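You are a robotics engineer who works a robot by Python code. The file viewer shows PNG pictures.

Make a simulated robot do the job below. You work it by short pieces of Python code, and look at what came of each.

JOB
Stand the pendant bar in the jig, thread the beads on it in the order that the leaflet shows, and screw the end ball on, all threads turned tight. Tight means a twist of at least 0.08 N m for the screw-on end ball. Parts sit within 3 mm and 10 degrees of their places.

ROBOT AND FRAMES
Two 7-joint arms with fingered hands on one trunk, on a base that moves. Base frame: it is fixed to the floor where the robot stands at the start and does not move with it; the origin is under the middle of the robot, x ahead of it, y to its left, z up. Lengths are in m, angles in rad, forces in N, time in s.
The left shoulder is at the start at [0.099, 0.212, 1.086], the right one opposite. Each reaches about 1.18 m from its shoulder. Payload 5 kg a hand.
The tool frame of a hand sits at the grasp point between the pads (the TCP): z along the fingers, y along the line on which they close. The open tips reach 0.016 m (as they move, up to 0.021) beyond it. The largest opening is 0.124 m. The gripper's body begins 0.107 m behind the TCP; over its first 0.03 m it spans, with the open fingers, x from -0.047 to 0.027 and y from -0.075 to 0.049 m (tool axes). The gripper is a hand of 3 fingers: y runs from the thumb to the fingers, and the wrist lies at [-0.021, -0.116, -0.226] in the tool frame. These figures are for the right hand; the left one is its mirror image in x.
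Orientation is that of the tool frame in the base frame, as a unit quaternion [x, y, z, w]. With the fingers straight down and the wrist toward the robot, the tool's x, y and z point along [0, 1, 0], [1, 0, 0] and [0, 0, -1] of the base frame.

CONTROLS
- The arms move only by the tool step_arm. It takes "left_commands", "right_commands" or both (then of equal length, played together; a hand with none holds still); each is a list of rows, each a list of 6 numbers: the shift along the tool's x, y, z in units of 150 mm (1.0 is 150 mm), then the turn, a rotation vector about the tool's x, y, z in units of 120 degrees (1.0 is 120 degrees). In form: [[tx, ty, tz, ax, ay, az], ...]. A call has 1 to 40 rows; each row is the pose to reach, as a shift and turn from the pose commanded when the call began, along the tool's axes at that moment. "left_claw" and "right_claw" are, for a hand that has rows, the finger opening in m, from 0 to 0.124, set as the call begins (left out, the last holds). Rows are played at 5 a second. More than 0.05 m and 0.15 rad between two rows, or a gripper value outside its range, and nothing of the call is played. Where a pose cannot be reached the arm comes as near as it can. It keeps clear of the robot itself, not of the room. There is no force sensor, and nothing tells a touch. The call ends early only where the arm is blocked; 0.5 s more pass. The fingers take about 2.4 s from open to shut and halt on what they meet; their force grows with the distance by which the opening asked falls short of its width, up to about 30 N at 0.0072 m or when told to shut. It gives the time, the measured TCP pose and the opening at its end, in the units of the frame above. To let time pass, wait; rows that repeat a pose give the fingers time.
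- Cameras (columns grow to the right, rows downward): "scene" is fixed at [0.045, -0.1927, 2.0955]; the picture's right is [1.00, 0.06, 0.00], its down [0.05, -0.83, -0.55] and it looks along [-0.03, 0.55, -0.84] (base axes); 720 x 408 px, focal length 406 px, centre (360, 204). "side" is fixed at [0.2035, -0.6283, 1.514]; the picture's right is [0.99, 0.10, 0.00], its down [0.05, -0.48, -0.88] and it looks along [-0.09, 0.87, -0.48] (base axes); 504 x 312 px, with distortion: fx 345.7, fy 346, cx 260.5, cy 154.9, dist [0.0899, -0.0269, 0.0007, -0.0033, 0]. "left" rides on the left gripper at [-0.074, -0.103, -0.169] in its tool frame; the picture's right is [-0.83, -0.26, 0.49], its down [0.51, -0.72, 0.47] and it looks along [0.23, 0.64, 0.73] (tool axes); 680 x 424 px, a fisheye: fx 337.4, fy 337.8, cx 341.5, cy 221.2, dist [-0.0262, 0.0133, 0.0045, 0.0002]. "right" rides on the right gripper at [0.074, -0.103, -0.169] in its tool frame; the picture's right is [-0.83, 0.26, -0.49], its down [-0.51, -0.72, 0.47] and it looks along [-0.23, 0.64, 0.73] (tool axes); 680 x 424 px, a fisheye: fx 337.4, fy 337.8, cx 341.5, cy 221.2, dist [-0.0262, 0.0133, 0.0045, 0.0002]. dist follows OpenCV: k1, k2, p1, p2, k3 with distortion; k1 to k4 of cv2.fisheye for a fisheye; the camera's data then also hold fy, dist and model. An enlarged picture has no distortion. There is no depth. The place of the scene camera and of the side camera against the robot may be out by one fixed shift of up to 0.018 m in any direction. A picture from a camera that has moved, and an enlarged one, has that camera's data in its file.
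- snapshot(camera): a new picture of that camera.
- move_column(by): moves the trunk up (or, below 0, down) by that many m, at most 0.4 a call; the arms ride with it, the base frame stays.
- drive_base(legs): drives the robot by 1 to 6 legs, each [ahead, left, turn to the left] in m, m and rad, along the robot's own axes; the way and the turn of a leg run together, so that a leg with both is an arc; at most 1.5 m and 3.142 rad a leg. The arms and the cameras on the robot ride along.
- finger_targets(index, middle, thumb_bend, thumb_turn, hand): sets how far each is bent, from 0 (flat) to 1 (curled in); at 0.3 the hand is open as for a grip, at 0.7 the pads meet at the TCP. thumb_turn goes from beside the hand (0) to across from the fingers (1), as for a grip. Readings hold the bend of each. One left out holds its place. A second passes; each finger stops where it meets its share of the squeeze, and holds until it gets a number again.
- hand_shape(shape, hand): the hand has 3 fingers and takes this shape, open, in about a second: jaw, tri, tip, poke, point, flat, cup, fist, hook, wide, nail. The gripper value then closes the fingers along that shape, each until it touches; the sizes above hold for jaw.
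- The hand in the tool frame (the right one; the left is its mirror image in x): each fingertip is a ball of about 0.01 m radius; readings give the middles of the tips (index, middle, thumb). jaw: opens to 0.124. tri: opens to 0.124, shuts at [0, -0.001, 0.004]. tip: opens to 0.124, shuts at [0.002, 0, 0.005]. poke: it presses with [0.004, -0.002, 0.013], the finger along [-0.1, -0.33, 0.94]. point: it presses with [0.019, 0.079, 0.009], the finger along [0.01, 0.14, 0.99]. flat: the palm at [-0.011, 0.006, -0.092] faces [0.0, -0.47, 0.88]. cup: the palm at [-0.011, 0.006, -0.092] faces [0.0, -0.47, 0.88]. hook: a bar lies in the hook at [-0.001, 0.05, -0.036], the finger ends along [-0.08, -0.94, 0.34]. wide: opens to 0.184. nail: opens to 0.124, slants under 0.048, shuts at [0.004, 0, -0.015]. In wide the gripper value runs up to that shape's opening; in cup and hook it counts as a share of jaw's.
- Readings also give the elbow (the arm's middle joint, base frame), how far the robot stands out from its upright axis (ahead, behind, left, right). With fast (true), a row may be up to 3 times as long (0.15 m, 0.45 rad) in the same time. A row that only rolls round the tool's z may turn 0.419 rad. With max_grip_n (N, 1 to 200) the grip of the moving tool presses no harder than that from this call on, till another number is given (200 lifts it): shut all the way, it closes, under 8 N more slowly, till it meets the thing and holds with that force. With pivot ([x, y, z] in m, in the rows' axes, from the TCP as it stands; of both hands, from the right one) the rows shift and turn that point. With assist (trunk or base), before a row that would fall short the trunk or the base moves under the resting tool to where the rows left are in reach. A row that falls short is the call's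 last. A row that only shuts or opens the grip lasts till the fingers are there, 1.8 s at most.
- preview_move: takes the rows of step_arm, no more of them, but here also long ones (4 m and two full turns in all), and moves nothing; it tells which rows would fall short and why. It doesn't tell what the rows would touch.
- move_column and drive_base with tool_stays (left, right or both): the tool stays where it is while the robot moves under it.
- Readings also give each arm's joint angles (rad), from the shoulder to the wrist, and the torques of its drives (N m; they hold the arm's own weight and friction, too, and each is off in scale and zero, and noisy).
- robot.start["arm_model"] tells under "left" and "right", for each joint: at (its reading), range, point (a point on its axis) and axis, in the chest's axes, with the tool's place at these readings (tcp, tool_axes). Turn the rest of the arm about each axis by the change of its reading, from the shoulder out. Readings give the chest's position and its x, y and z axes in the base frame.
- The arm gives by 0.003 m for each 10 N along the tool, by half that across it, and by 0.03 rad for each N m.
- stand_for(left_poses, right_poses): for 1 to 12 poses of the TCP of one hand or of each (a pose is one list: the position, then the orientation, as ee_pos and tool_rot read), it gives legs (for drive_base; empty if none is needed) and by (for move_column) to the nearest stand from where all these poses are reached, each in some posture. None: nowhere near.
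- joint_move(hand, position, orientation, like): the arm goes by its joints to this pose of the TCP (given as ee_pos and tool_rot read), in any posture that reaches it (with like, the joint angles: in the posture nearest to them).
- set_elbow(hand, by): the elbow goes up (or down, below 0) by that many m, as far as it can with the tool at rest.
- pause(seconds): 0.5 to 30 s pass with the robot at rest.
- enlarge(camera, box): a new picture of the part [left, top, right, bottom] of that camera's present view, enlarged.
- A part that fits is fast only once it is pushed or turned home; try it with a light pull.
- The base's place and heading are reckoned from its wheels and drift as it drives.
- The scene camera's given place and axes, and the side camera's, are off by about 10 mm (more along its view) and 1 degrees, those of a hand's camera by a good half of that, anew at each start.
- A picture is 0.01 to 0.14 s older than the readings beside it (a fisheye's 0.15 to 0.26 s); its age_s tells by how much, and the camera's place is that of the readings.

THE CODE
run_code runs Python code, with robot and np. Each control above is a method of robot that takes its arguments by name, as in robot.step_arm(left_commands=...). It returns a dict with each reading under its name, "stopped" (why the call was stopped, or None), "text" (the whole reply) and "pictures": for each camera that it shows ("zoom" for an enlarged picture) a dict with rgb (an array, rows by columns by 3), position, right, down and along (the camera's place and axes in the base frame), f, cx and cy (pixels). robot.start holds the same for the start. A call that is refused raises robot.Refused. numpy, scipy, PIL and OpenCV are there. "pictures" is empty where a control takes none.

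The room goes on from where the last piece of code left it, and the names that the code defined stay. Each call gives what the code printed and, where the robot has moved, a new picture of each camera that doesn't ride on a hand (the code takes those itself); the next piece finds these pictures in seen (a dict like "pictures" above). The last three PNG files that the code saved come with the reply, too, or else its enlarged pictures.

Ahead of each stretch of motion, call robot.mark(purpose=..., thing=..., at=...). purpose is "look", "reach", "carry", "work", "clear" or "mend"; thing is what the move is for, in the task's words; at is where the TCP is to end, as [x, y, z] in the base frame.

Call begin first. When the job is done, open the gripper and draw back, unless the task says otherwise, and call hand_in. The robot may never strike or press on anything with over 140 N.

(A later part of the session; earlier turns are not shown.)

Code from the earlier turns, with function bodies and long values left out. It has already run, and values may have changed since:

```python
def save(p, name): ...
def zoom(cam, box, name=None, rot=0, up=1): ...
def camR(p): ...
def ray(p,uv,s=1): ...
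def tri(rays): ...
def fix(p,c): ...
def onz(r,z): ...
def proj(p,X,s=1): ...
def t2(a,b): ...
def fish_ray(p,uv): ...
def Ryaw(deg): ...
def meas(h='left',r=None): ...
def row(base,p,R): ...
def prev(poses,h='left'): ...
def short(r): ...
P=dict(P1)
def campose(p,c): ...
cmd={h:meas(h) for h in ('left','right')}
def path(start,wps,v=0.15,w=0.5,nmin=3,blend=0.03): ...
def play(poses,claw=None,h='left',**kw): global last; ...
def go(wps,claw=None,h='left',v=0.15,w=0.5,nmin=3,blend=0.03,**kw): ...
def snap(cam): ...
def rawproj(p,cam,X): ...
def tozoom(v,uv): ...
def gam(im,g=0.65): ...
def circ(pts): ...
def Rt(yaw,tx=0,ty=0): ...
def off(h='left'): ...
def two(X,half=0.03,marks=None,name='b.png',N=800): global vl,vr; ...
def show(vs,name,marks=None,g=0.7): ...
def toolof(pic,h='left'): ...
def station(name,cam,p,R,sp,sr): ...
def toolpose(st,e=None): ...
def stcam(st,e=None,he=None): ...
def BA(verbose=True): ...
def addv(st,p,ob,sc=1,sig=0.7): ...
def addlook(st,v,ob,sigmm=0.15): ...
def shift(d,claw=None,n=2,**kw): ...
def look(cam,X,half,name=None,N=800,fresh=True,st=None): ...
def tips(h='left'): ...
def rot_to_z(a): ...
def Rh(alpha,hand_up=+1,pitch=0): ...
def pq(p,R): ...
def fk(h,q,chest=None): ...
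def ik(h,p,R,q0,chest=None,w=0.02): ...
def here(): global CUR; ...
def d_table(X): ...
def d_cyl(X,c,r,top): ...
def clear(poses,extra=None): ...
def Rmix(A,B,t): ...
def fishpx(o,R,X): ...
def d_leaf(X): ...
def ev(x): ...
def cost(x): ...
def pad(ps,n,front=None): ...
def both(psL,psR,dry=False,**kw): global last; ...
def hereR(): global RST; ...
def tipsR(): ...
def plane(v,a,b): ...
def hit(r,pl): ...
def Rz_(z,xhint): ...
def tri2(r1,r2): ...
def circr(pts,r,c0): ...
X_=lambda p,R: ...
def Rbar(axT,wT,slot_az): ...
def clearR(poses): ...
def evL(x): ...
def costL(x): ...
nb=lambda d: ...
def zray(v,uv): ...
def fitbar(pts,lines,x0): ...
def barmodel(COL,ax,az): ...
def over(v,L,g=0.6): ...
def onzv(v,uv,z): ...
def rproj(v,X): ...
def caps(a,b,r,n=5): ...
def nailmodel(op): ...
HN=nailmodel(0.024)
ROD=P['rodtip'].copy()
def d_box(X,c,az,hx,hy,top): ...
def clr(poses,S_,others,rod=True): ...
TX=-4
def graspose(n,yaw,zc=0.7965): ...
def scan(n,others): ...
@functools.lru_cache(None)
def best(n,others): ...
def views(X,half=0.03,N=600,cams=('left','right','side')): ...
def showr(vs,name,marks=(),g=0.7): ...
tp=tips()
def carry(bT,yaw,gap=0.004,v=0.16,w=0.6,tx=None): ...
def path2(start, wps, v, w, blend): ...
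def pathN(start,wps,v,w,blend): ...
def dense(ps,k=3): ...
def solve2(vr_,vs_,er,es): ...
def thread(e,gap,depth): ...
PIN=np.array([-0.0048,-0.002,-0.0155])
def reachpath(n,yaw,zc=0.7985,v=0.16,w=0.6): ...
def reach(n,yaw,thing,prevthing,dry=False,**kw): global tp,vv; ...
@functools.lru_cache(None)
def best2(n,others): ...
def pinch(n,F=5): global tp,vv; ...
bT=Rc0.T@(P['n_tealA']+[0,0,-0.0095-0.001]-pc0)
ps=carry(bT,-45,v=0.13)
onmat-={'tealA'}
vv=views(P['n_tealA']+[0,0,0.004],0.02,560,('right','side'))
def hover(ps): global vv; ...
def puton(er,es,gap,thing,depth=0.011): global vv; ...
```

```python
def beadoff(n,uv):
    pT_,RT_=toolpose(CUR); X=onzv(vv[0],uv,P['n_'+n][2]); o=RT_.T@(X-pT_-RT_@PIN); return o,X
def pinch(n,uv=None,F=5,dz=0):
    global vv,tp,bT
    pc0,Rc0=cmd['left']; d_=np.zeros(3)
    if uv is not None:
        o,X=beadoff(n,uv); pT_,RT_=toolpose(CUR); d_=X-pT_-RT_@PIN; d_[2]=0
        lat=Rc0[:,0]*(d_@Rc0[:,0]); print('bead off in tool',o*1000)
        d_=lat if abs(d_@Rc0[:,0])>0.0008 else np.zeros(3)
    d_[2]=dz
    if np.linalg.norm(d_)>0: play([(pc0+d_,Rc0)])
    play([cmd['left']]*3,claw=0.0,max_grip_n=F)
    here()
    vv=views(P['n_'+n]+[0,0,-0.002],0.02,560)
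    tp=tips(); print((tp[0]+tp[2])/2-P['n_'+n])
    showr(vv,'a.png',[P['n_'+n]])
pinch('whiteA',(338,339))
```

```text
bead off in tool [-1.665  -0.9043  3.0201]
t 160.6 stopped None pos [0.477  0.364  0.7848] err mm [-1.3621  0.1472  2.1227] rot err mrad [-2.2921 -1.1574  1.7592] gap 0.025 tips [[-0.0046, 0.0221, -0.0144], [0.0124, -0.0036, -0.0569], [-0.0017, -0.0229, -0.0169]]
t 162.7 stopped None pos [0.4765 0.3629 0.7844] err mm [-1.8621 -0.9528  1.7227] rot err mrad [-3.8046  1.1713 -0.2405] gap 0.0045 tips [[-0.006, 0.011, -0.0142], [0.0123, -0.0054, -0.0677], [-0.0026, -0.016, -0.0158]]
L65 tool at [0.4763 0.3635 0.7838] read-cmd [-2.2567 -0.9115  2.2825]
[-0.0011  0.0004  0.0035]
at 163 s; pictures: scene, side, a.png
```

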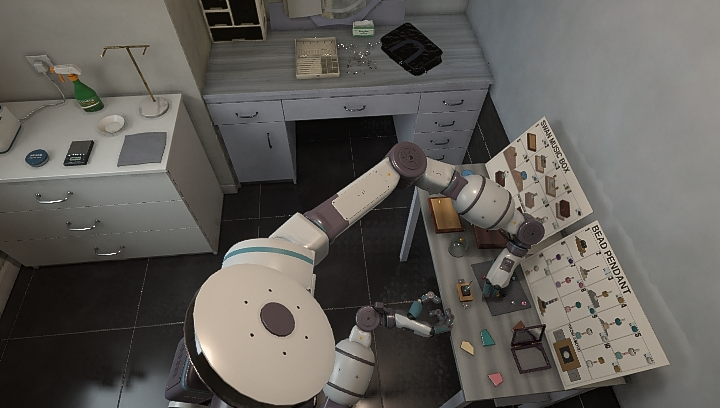

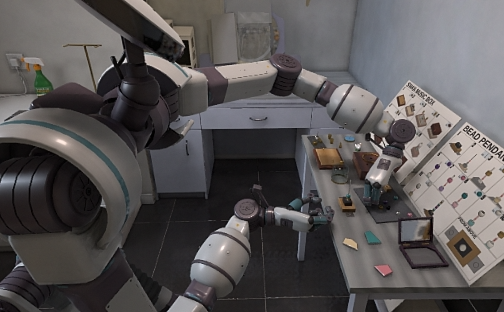

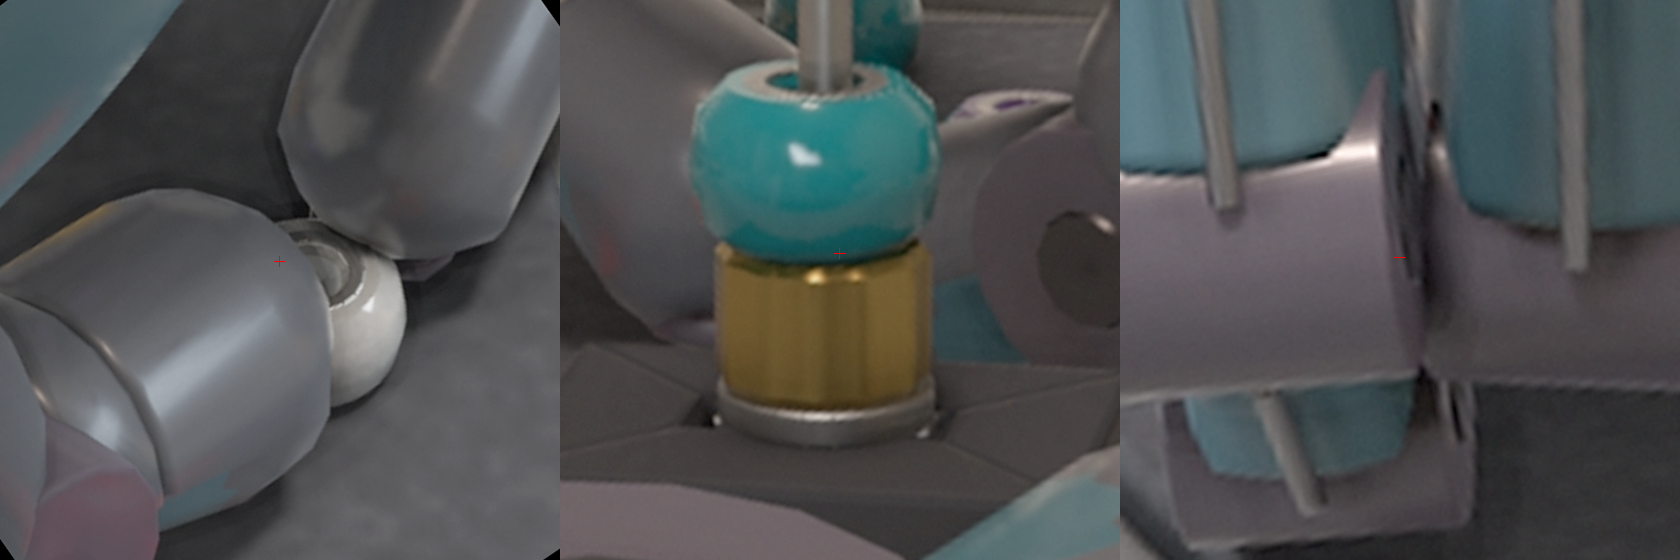

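```python
Rj=Rt(-45,TX)
def bT_for(xy,z=0.8908): return Rj.T@(ROD+[0,0,0.004]-np.r_[xy,z])
ps=carry(bT_for([0.4029,0.3433]),-45,v=0.13,w=0.65)
onmat-={'whiteA'}
robot.mark(purpose='carry',thing='white bead',at=[float(x) for x in ps[-1][0]])
hover(ps)
```

```text
20 {'red': (0.0064, 0, 16), 'rod': (0.0116, 59, 15), 'whiteB': (0.014, 0, 23)} every row is in reach
t 167.3 stopped None pos [0.4003 0.3426 0.8913] err mm [-2.6 -0.7  0.5] rot err mrad [ 0.2595  0.7669 -3.2171] gap 0.0039 tips [[-0.0052, 0.0101, -0.0139], [0.0133, -0.0036, -0.0678], [-0.0026, -0.016, -0.0158]]
at 167 s; pictures: scene, side, a.png
```

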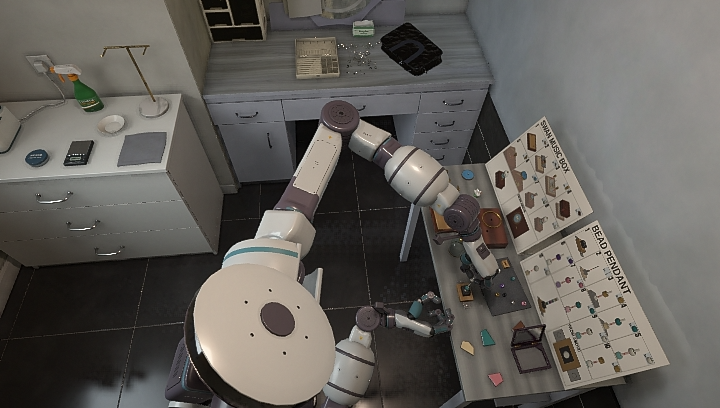

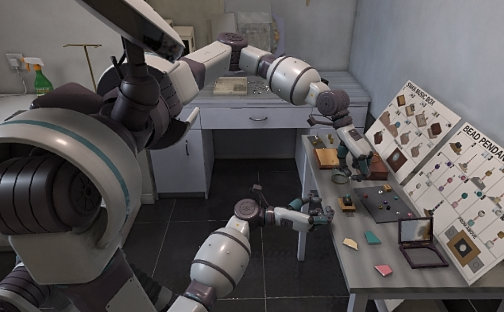

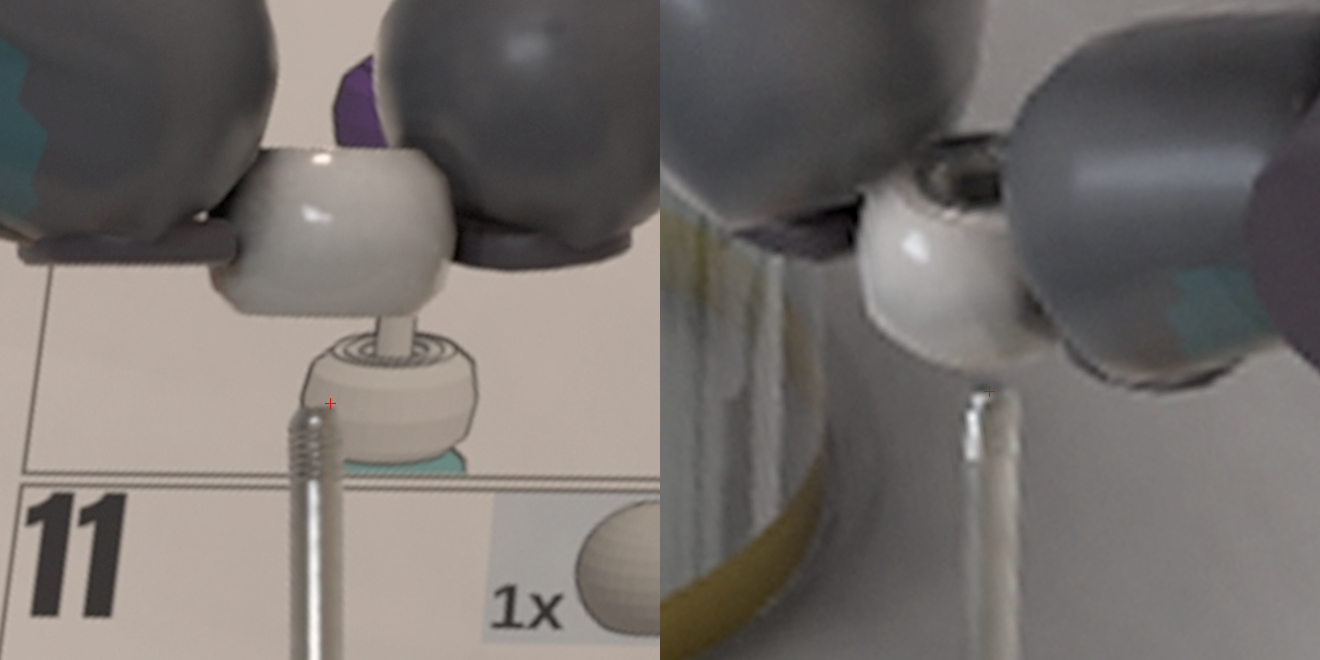

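```python
puton(14,-8,0.0049,'white bead')
```

```text
[-0.6537 -1.0356]
t 168.8 stopped None pos [0.4018 0.3444 0.8747] err mm [-1.7537  0.0644 -0.2   ] rot err mrad [-0.4788  2.5499 -5.1301] gap 0.0049 tips [[-0.006, 0.0097, -0.016], [0.0133, -0.0038, -0.0649], [-0.0024, -0.0166, -0.0156]]
at 169 s; pictures: scene, side, a.png
```

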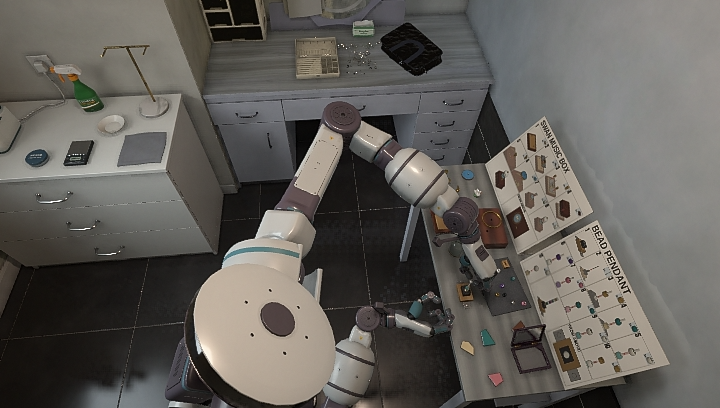

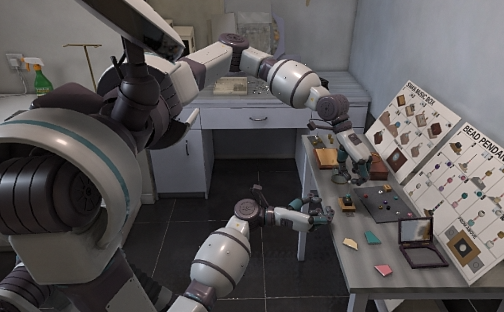

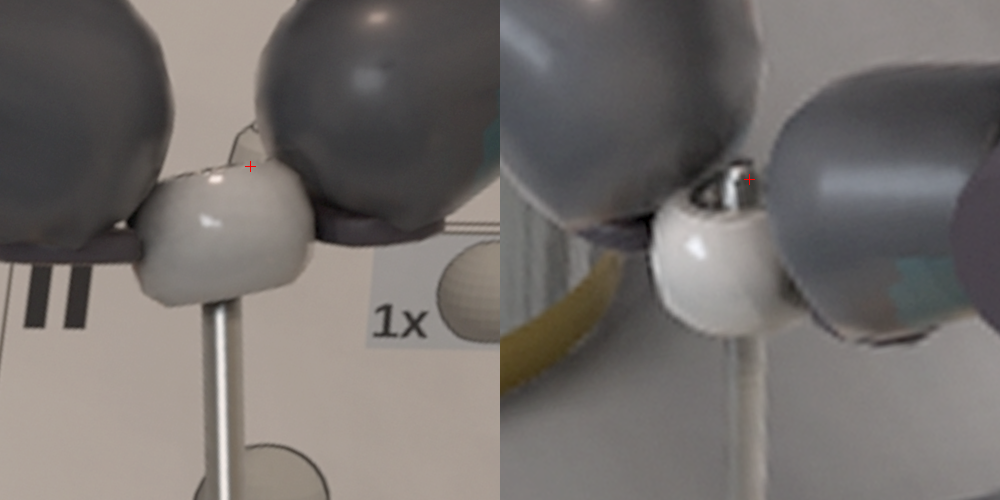

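```python
for y in (-37,-40,-43,-46,-49,-20,-10): print(y,clr([graspose('purple',y,0.798)],HN,onmat-{'purple'}))
reach('purple',-42,'purple bead','white bead',v=0.14,w=0.7,zc=0.798)
```

```text
-37 {'red': (0.0036, 0, 20), 'black': (0.0086, 0, 0), 'ball': (0.0133, 0, 4)}
-40 {'red': (0.005, 0, 20), 'black': (0.0073, 0, 0), 'ball': (0.0114, 0, 4)}
-43 {'black': (0.0061, 0, 0), 'red': (0.0068, 0, 20), 'ball': (0.0095, 0, 4)}
-46 {'black': (0.0048, 0, 0), 'ball': (0.0078, 0, 4), 'red': (0.0087, 0, 20)}
-49 {'black': (0.0036, 0, 0), 'ball': (0.0063, 0, 4), 'whiteB': (0.0067, 0, 22)}
-20 {'red': (-0.0012, 0, 23), 'black': (0.0155, 0, 0), 'tealB': (0.0164, 0, 32)}
-10 {'red': (0.0007, 0, 22), 'tealB': (0.0143, 0, 34), 'black': (0.0192, 0, 0)}
12 {'red': (0.0062, 35, 20), 'black': (0.0065, 35, 0), 'ball': (0.0101, 35, 4)}
every row is in reach
t 170.3 stopped None pos [0.4017 0.3445 0.8748] err mm [-1.8537  0.1644 -0.1   ] rot err mrad [ 2.1336  1.4679 -5.0389] gap 0.0243 tips [[-0.0047, 0.0218, -0.014], [0.0135, -0.0044, -0.0565], [-0.0027, -0.0233, -0.0161]]
t 173.2 stopped None pos [0.5267 0.3699 0.7824] err mm [-5.4147 -0.7359 -0.2773] rot err mrad [-2.1851 -0.5837 -0.946 ] gap 0.0245 tips [[-0.0047, 0.0218, -0.014], [0.0135, -0.0044, -0.0565], [-0.0027, -0.0233, -0.0161]]
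L66 tool at [0.5287 0.3704 0.7827] read-cmd [-5.0404 -0.7302  0.0291]
pinch - bead, by readings [-1.6266 -0.4761  3.2872]
at 173 s; pictures: scene, side, a.png, b.png
```

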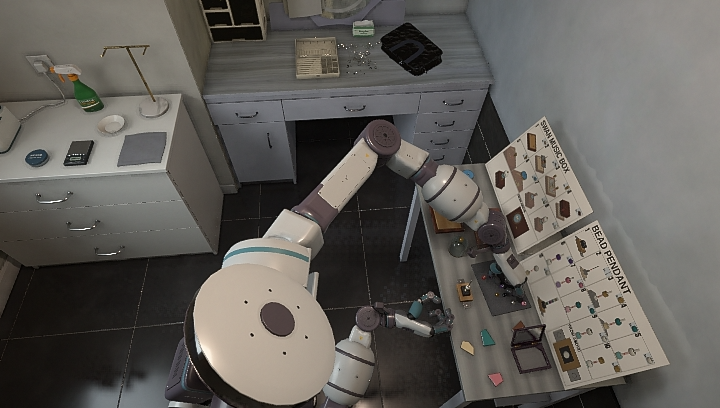

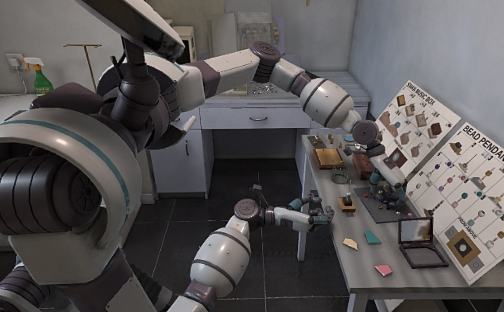

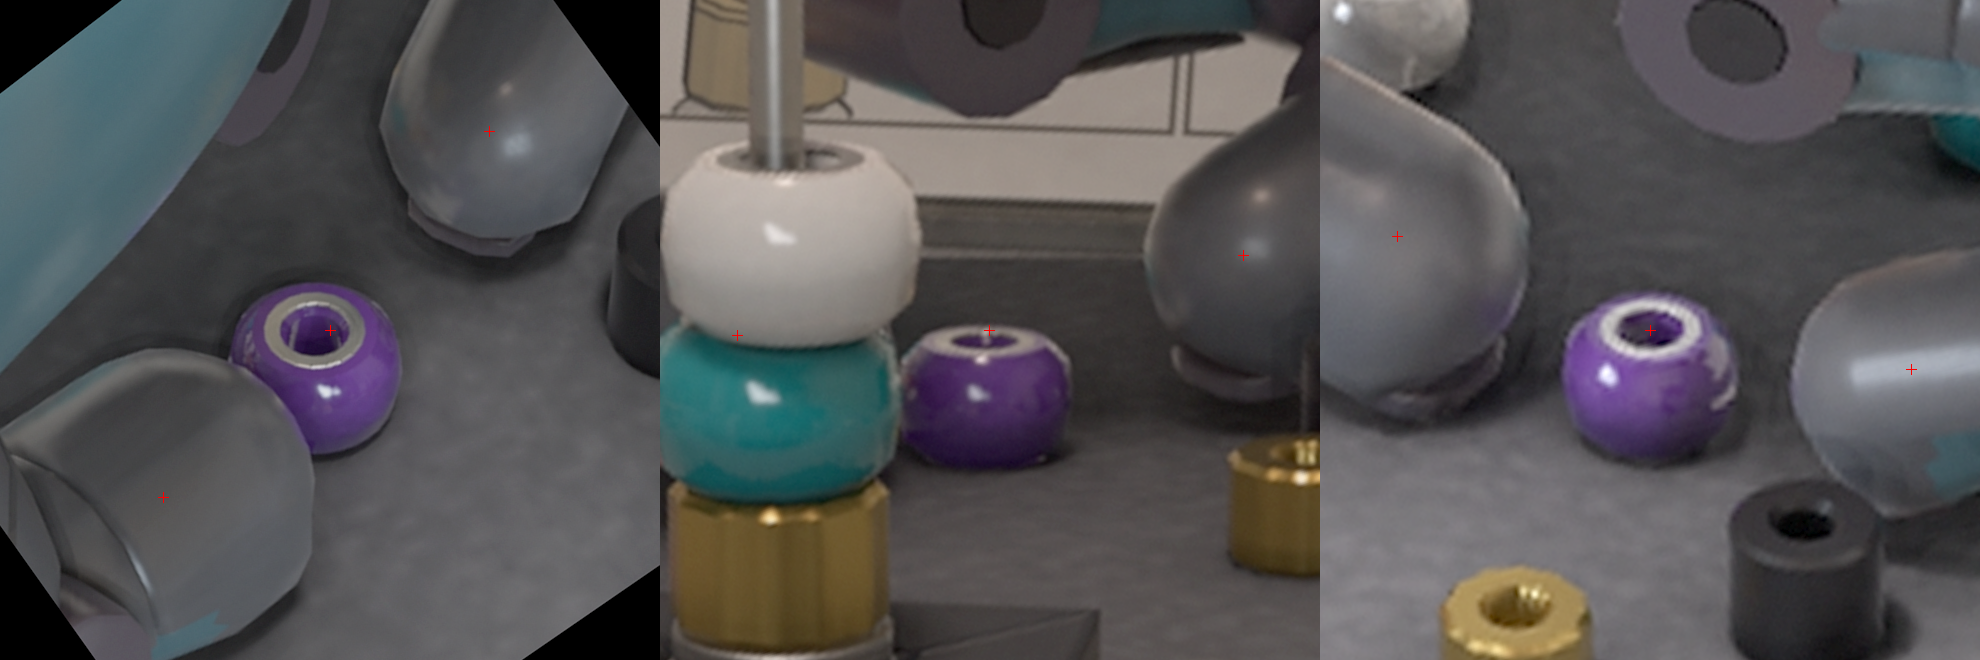

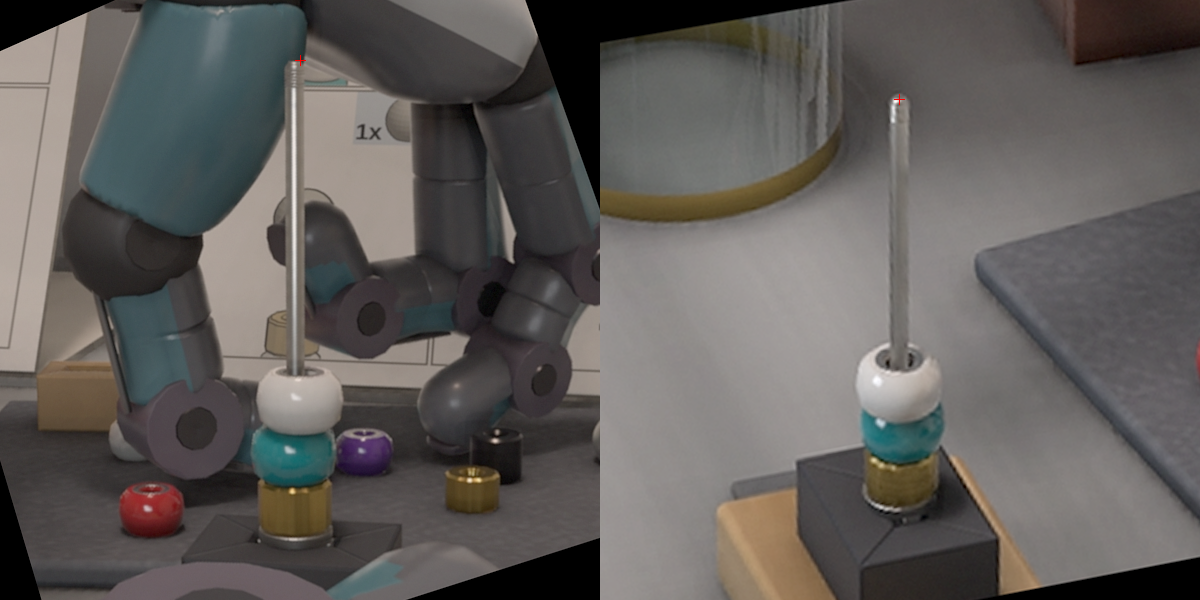

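```python
pinch('purple',(315,329))
```

```text
bead off in tool [2.5094 0.1218 3.3012]
t 173.8 stopped None pos [0.5303 0.3725 0.7832] err mm [-3.4907  0.0028  0.5227] rot err mrad [-0.3589  0.2294 -0.9176] gap 0.0245 tips [[-0.0047, 0.0218, -0.014], [0.0135, -0.0044, -0.0565], [-0.0027, -0.0233, -0.0161]]
t 175.8 stopped None pos [0.5303 0.3726 0.7835] err mm [-3.4907  0.1028  0.8227] rot err mrad [-0.3589  0.2294 -0.9176] gap 0.0053 tips [[-0.0068, 0.0117, -0.0139], [0.0116, -0.0043, -0.066], [-0.0033, -0.0162, -0.0166]]
L67 tool at [0.5309 0.3726 0.7832] read-cmd [-4.0231 -0.1106  1.0807]
[0.0002 0.0016 0.0036]
at 176 s; pictures: scene, side, a.png
```

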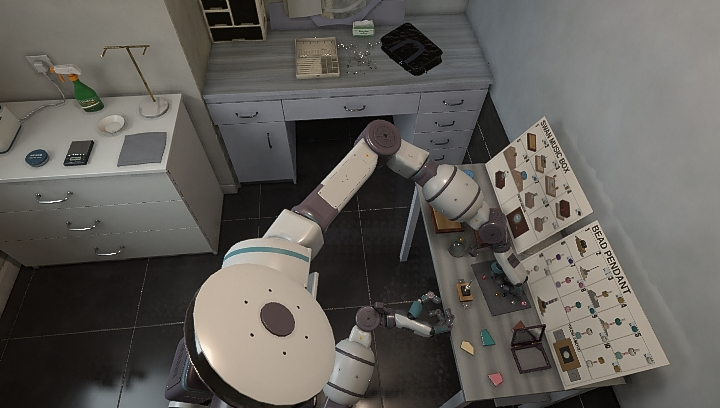

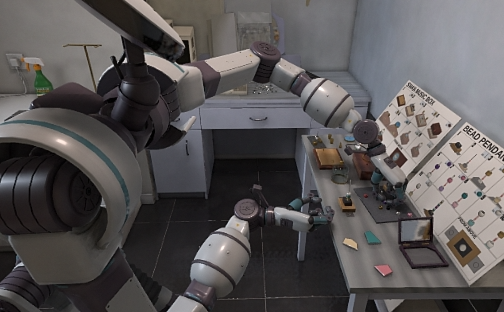

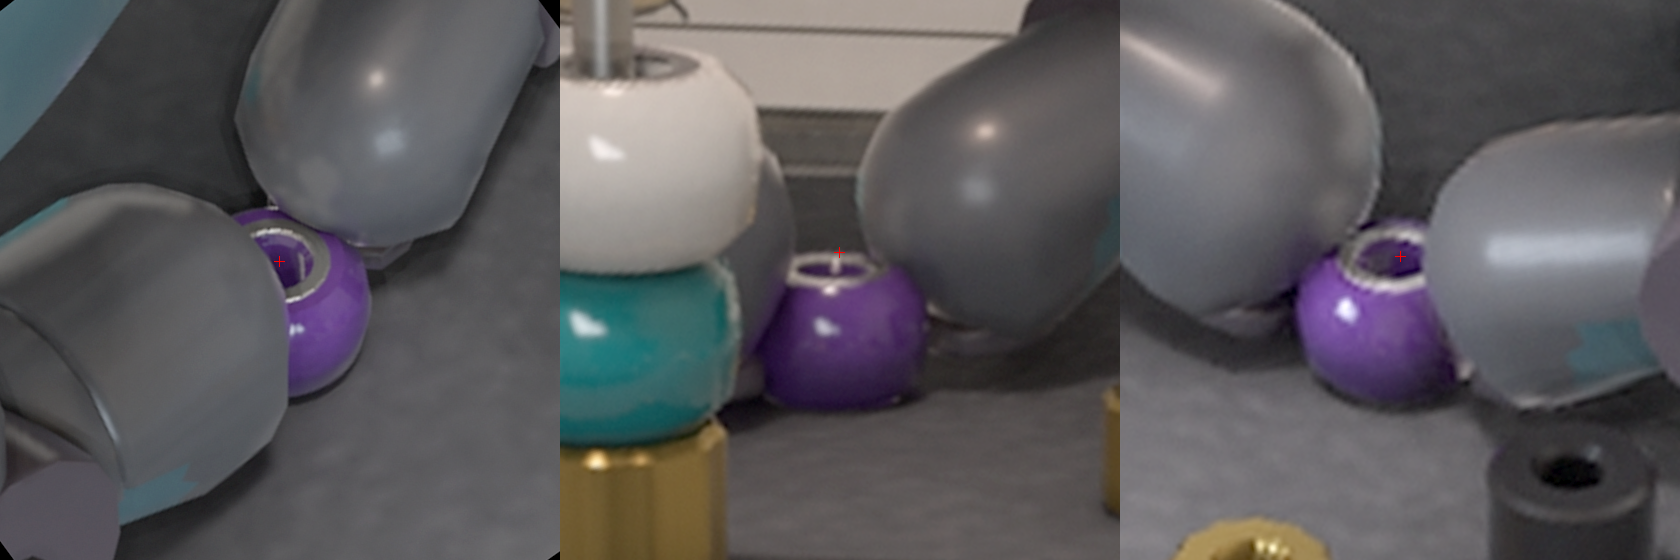

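```python
ps=carry(bT_for([0.4036,0.3441],0.8900),-45,v=0.13,w=0.65)
onmat-={'purple'}
robot.mark(purpose='carry',thing='purple bead',at=[float(x) for x in ps[-1][0]])
hover(ps)
```

```text
14 {'whiteB': (0.0097, 0, 22), 'black': (0.0098, 0, 0), 'rod': (0.0111, 41, 15)} every row is in reach
t 179.1 stopped None pos [0.4013 0.3438 0.8917] err mm [-2.3 -0.3  1.7] rot err mrad [-1.7051  0.1043  1.2143] gap 0.0051 tips [[-0.0068, 0.0117, -0.0139], [0.012, -0.0044, -0.0678], [-0.0033, -0.0162, -0.0166]]
at 179 s; pictures: scene, side, a.png
```

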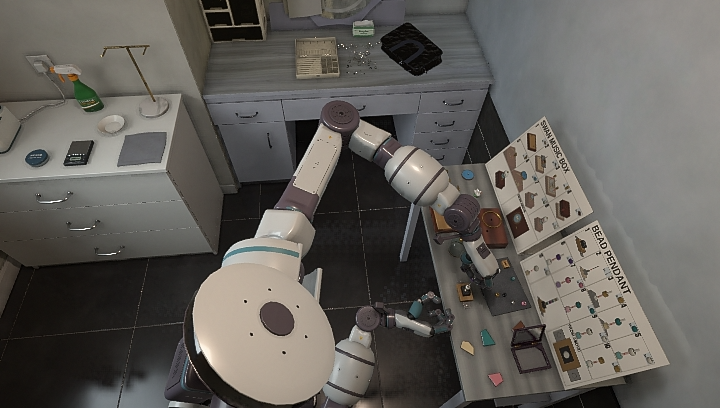

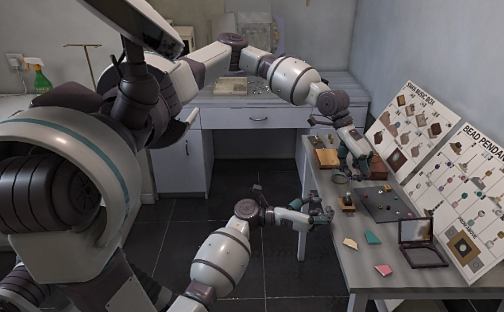

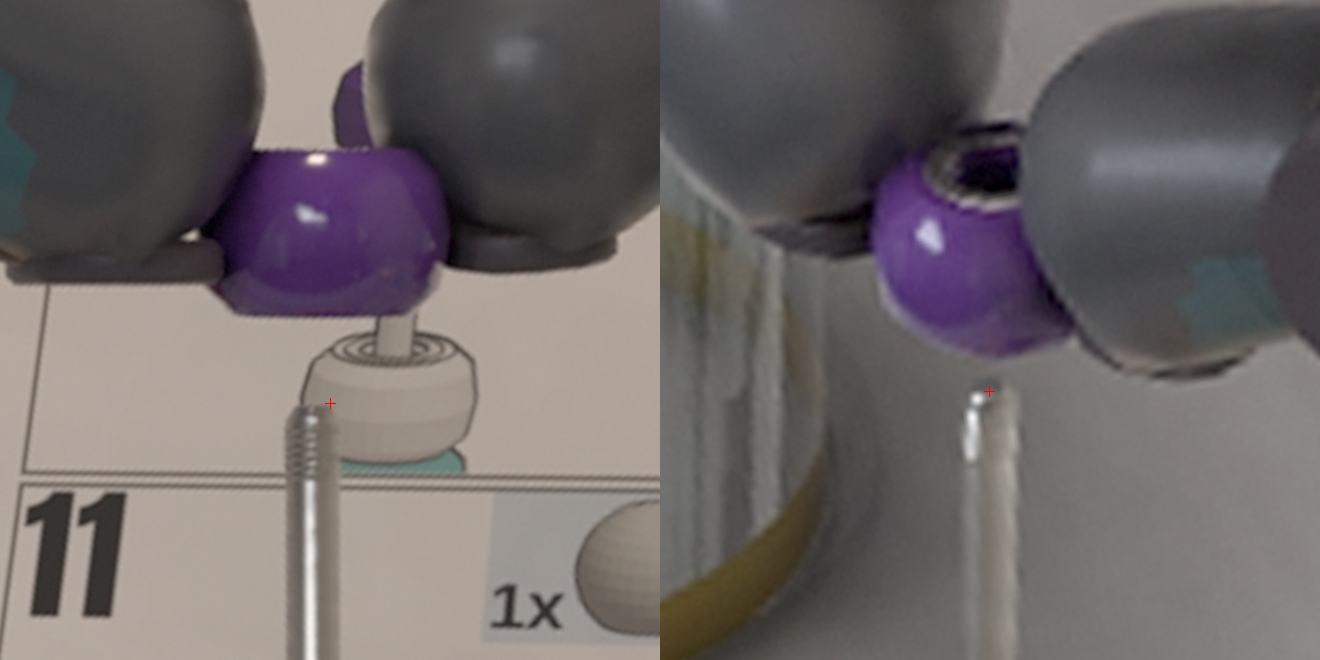

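```python
puton(9,4,0.0048,'purple bead')
```

```text
[ 0.1268 -0.4757]
t 180.7 stopped None pos [0.4011 0.3439 0.8758] err mm [-2.3732 -0.6757  1.6   ] rot err mrad [-2.4701  1.9511  1.1498] gap 0.0051 tips [[-0.0068, 0.0117, -0.0139], [0.012, -0.0044, -0.0678], [-0.0033, -0.0162, -0.0166]]
at 181 s; pictures: scene, side, a.png
```

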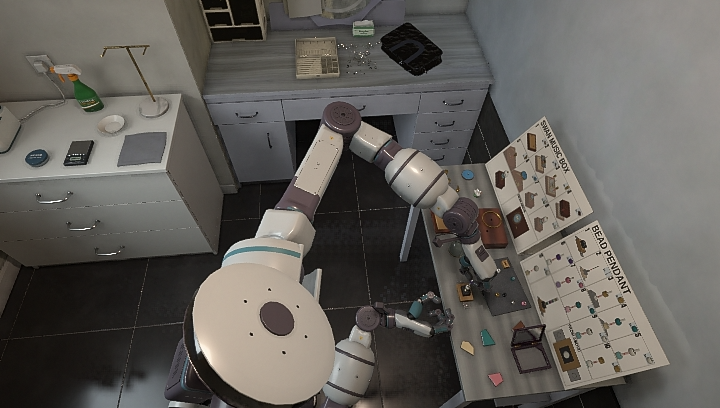

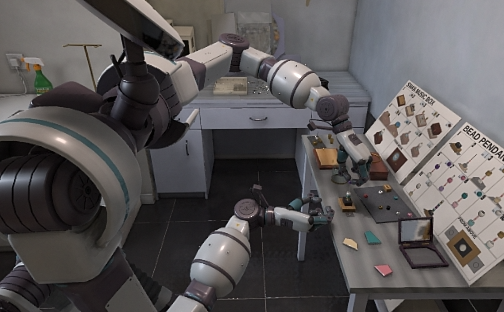

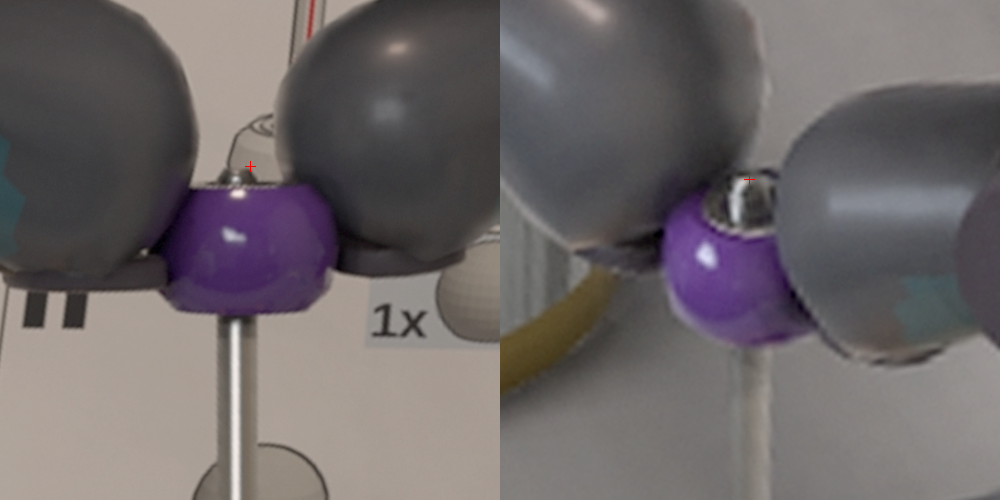

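```python
for y in (-40,-45,-50,-55,-60,-65): print(y,clr([graspose('pink',y,0.798)],HN,onmat-{'pink'}))
OFF=np.array([-0.0024,0.0002,0.0003])
reach('pink',-54,'pink bead','purple bead',v=0.15,w=0.7,zc=0.798)
```

```text
-40 {'black': (0.0064, 0, 20), 'ball': (0.0072, 0, 16), 'leaf': (0.0082, 0, 34)}
-45 {'leaf': (0.0094, 0, 34), 'ball': (0.0096, 0, 15), 'black': (0.0097, 0, 20)}
-50 {'leaf': (0.0109, 0, 34), 'ball': (0.0115, 0, 15), 'black': (0.0134, 0, 20)}
-55 {'leaf': (0.0126, 0, 34), 'ball': (0.0133, 0, 15), 'black': (0.0174, 0, 20)}
-60 {'leaf': (0.0145, 0, 34), 'ball': (0.0152, 0, 15), 'mirror': (0.0207, 0, 11)}
-65 {'leaf': (0.0167, 0, 34), 'ball': (0.017, 0, 15), 'mirror': (0.0185, 0, 11)}
14 {'rod': (0.0105, 0, 15), 'leaf': (0.0122, 41, 34), 'ball': (0.013, 41, 15)}
every row is in reach
t 182.1 stopped None pos [0.4011 0.3439 0.8758] err mm [-2.3732 -0.6757  1.6   ] rot err mrad [-2.4701  1.9511  1.1498] gap 0.0235 tips [[-0.0049, 0.0215, -0.013], [0.012, -0.0037, -0.0561], [-0.0019, -0.0231, -0.0162]]
t 185.4 stopped None pos [0.5927 0.3109 0.7828] err mm [-3.2806 -0.4767  0.4227] rot err mrad [-3.8689  0.3304 -1.9889] gap 0.0235 tips [[-0.0049, 0.0215, -0.013], [0.012, -0.0037, -0.0561], [-0.0019, -0.0231, -0.0162]]
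L68 tool at [0.5931 0.3109 0.7828] read-cmd [-3.3663 -1.0969  0.4597]
pinch - bead, by readings [-0.4968 -0.5836  3.3077]
at 185 s; pictures: scene, side, a.png, b.png
```

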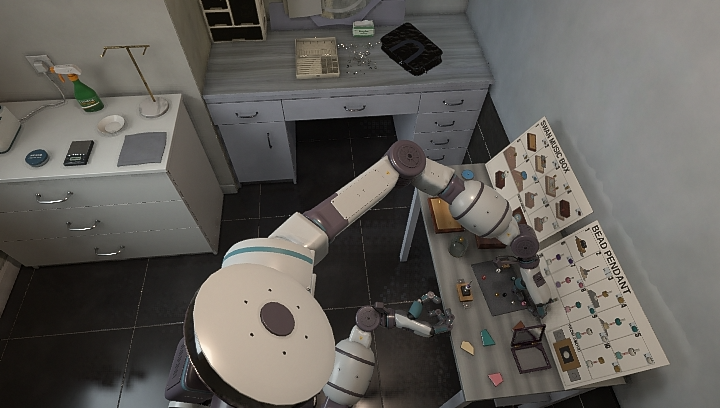

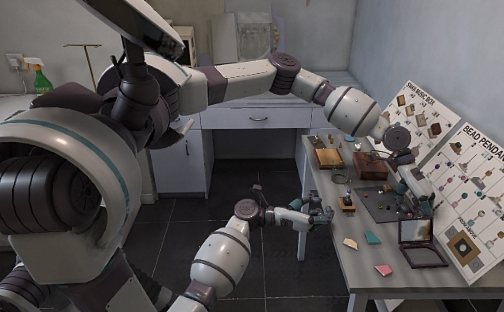

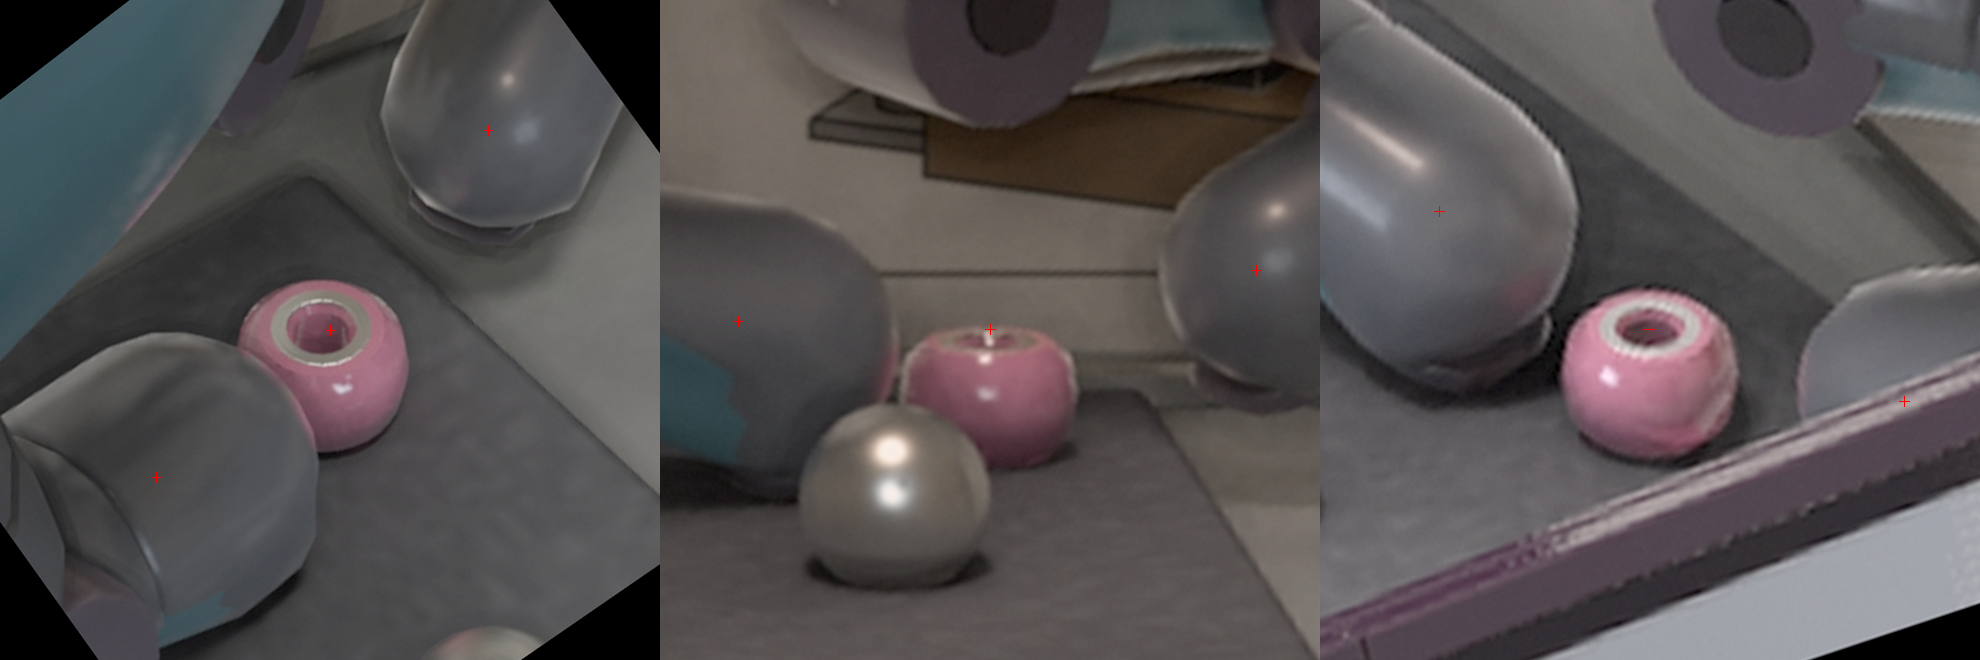

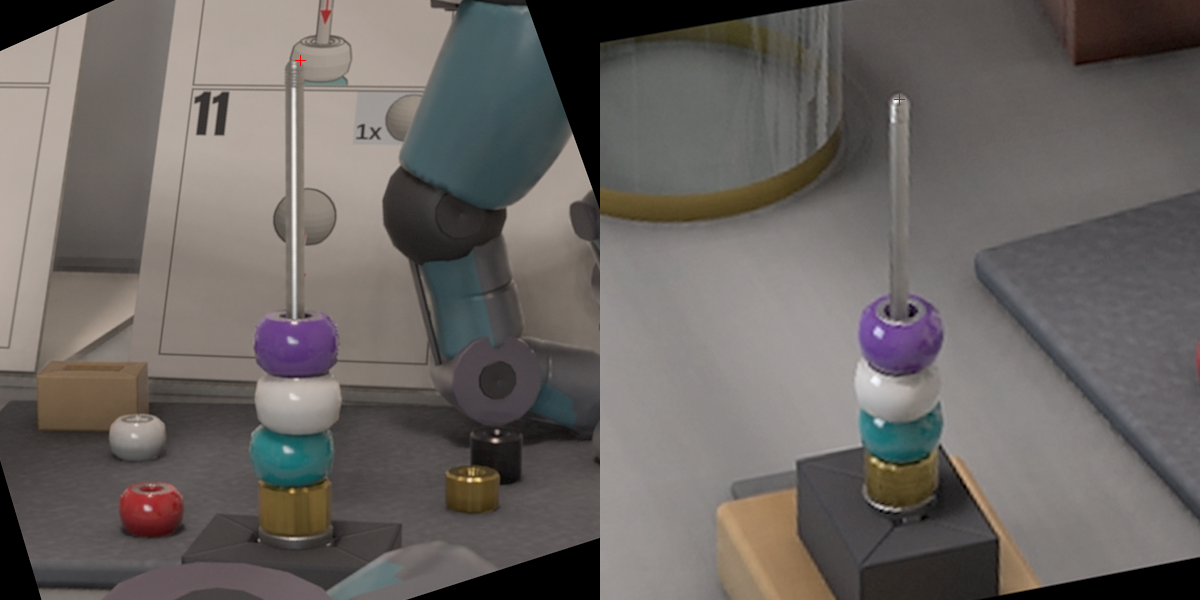

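```python
PIN=np.array([-0.0043,-0.002,-0.0155])
pinch('pink',(322,328))
```

```text
bead off in tool [ 0.8956 -0.5737  3.273 ]
t 185.9 stopped None pos [0.5934 0.3112 0.7832] err mm [-3.3028 -0.7014  0.8227] rot err mrad [-3.8689  0.3304 -1.9889] gap 0.0235 tips [[-0.0049, 0.0215, -0.013], [0.012, -0.0037, -0.0561], [-0.0019, -0.0231, -0.0162]]
t 187.6 stopped None pos [0.5933 0.3111 0.7837] err mm [-3.4028 -0.8014  1.3227] rot err mrad [-3.8689  0.3304 -1.9889] gap 0.0047 tips [[-0.006, 0.0109, -0.0142], [0.0109, -0.0031, -0.0647], [-0.0027, -0.016, -0.016]]
L69 tool at [0.5936 0.3116 0.7831] read-cmd [-3.7861 -0.8127  1.0893]
[0.0001 0.0007 0.0032]
at 188 s; pictures: scene, side, a.png
```

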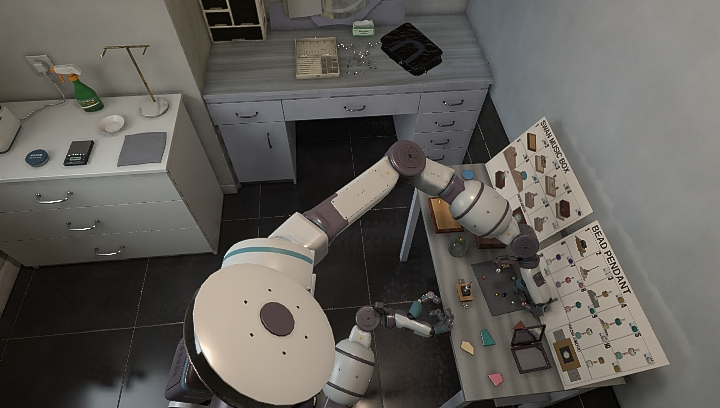

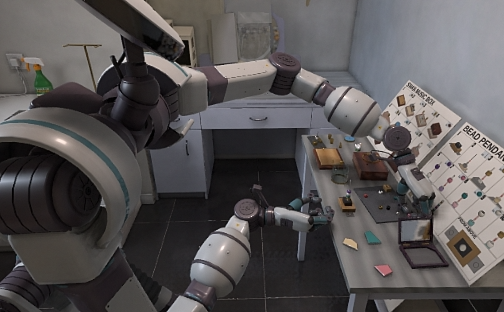

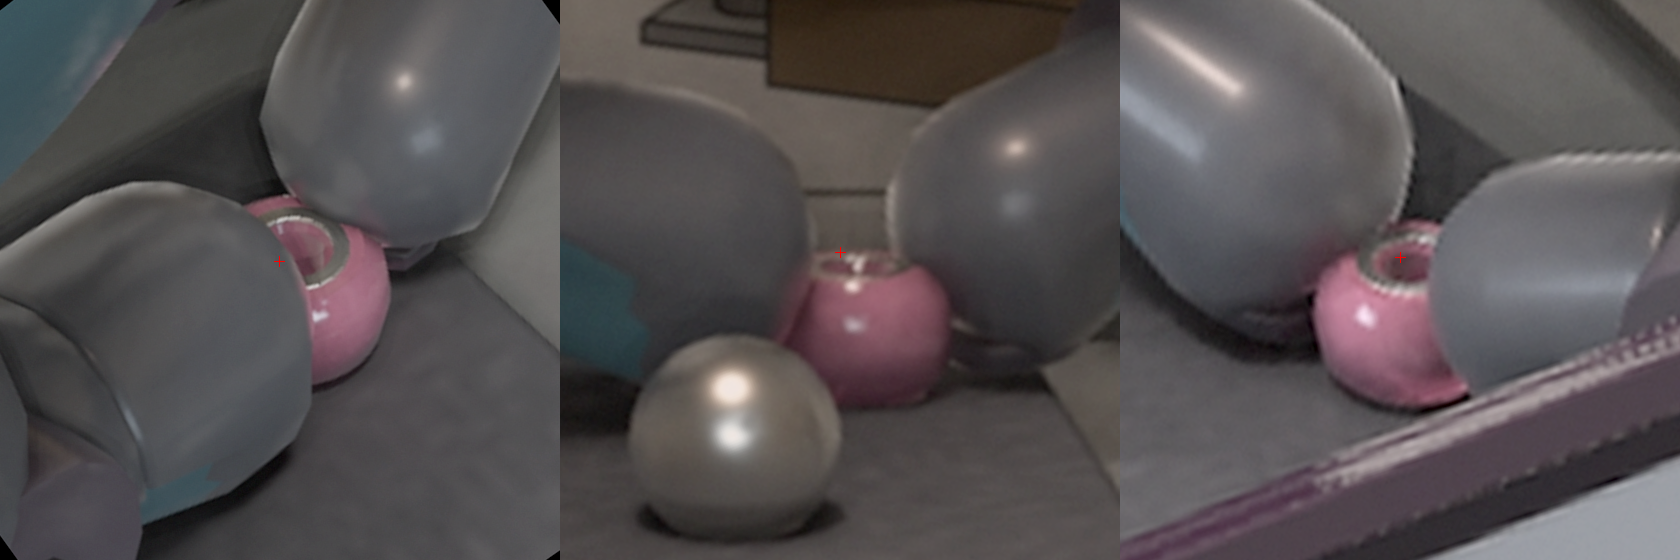

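```python
ps=carry(bT_for([0.4030,0.3442],0.8896),-45,v=0.15,w=0.65)
onmat-={'pink'}
robot.mark(purpose='carry',thing='pink bead',at=[float(x) for x in ps[-1][0]])
hover(ps)
```

```text
14 {'rod': (0.0114, 41, 15), 'leaf': (0.012, 0, 34), 'ball': (0.0146, 0, 16)} every row is in reach
t 191.0 stopped None pos [0.4011 0.3431 0.8892] err mm [-1.9 -1.1 -0.4] rot err mrad [-2.3518  1.8485 -3.3082] gap 0.0044 tips [[-0.006, 0.0109, -0.0142], [0.0119, -0.0038, -0.0687], [-0.0027, -0.016, -0.016]]
Traceback (most recent call last):
  File "code126", line 5, in <module>
    hover(ps)
    ~~~~~^^^^
  File "code114", line 7, in hover
    vv=views(ROD+[0,0,0.004],0.018,660,('left','right','side'))
  File "code102", line 9, in views
    return [look(c,X,half,N=N,st=RST if c=='right' else None) for c in cams]
            ~~~~^^^^^^^^^^^^^^^^^^^^^^^^^^^^^^^^^^^^^^^^^^^^^
  File "code20", line 21, in look
    z=robot.enlarge(camera=cam,box=[int(b) for b in box])['pictures']['zoom']
      ~~~~~~~~~~~~~^^^^^^^^^^^^^^^^^^^^^^^^^^^^^^^^^^^^^^
Refused: 769 is not a number from 0 to 680
at 191 s; pictures: scene, side
```

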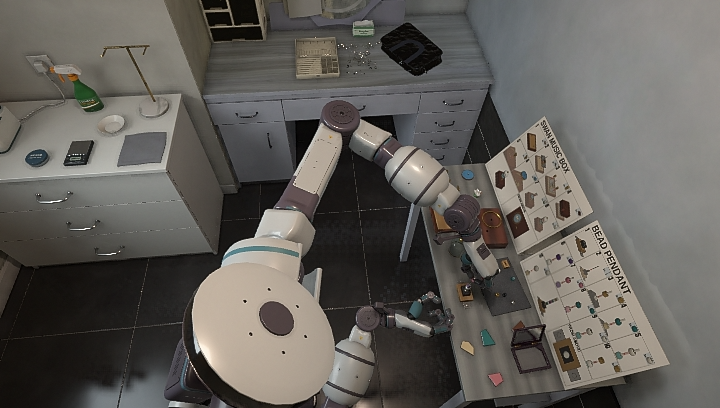

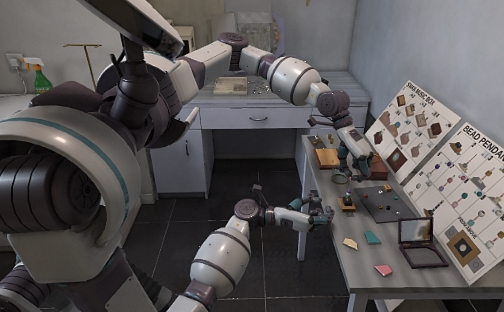

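```python
def hover(ps):
    global vv
    c=clr(dense(ps),nailmodel(0.008),onmat); t=prev(ps)['text'].split('\n')[0]; print(len(ps),c,t)
    if 'every row' not in t or list(c.values())[0][0]<0.001: return False
    play(ps+[ps[-1]]*2)
    hv(); return True
def hv():
    global vv
    vv=[None]+views(ROD+[0,0,0.004],0.018,660,('right','side'))
    showr(vv[1:],'a.png',[ROD])
hv()
```

```text
at 191 s; pictures: a.png
```

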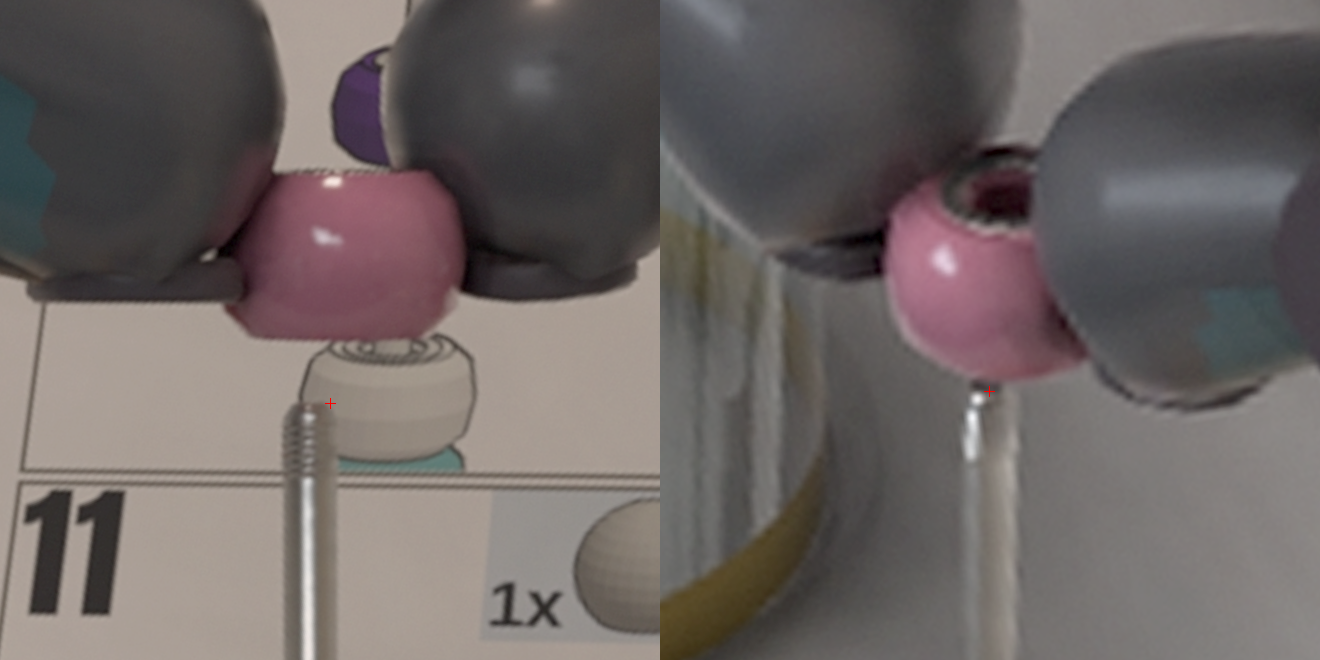

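```python
def centre(er,es,dz,thing):
    e=solve2(vv[1],vv[2],er,es); print(e*1000); pc0,Rc0=cmd['left']
    t=pc0+np.r_[-e,-dz]
    robot.mark(purpose='carry',thing=thing,at=[float(x) for x in t])
    play([(pc0+np.r_[-e,-dz*0.4],Rc0),(t,Rc0),(t,Rc0)]); hv()
centre(31,20,0.002,'pink bead')
```

```text
[ 0.8089 -1.509 ]
t 191.7 stopped None pos [0.4001 0.3442 0.8884] err mm [-2.0911 -1.509   0.8   ] rot err mrad [-2.3518  1.8485 -3.3082] gap 0.0044 tips [[-0.006, 0.0109, -0.0142], [0.0119, -0.0038, -0.0687], [-0.0027, -0.016, -0.016]]
at 192 s; pictures: scene, side, a.png
```

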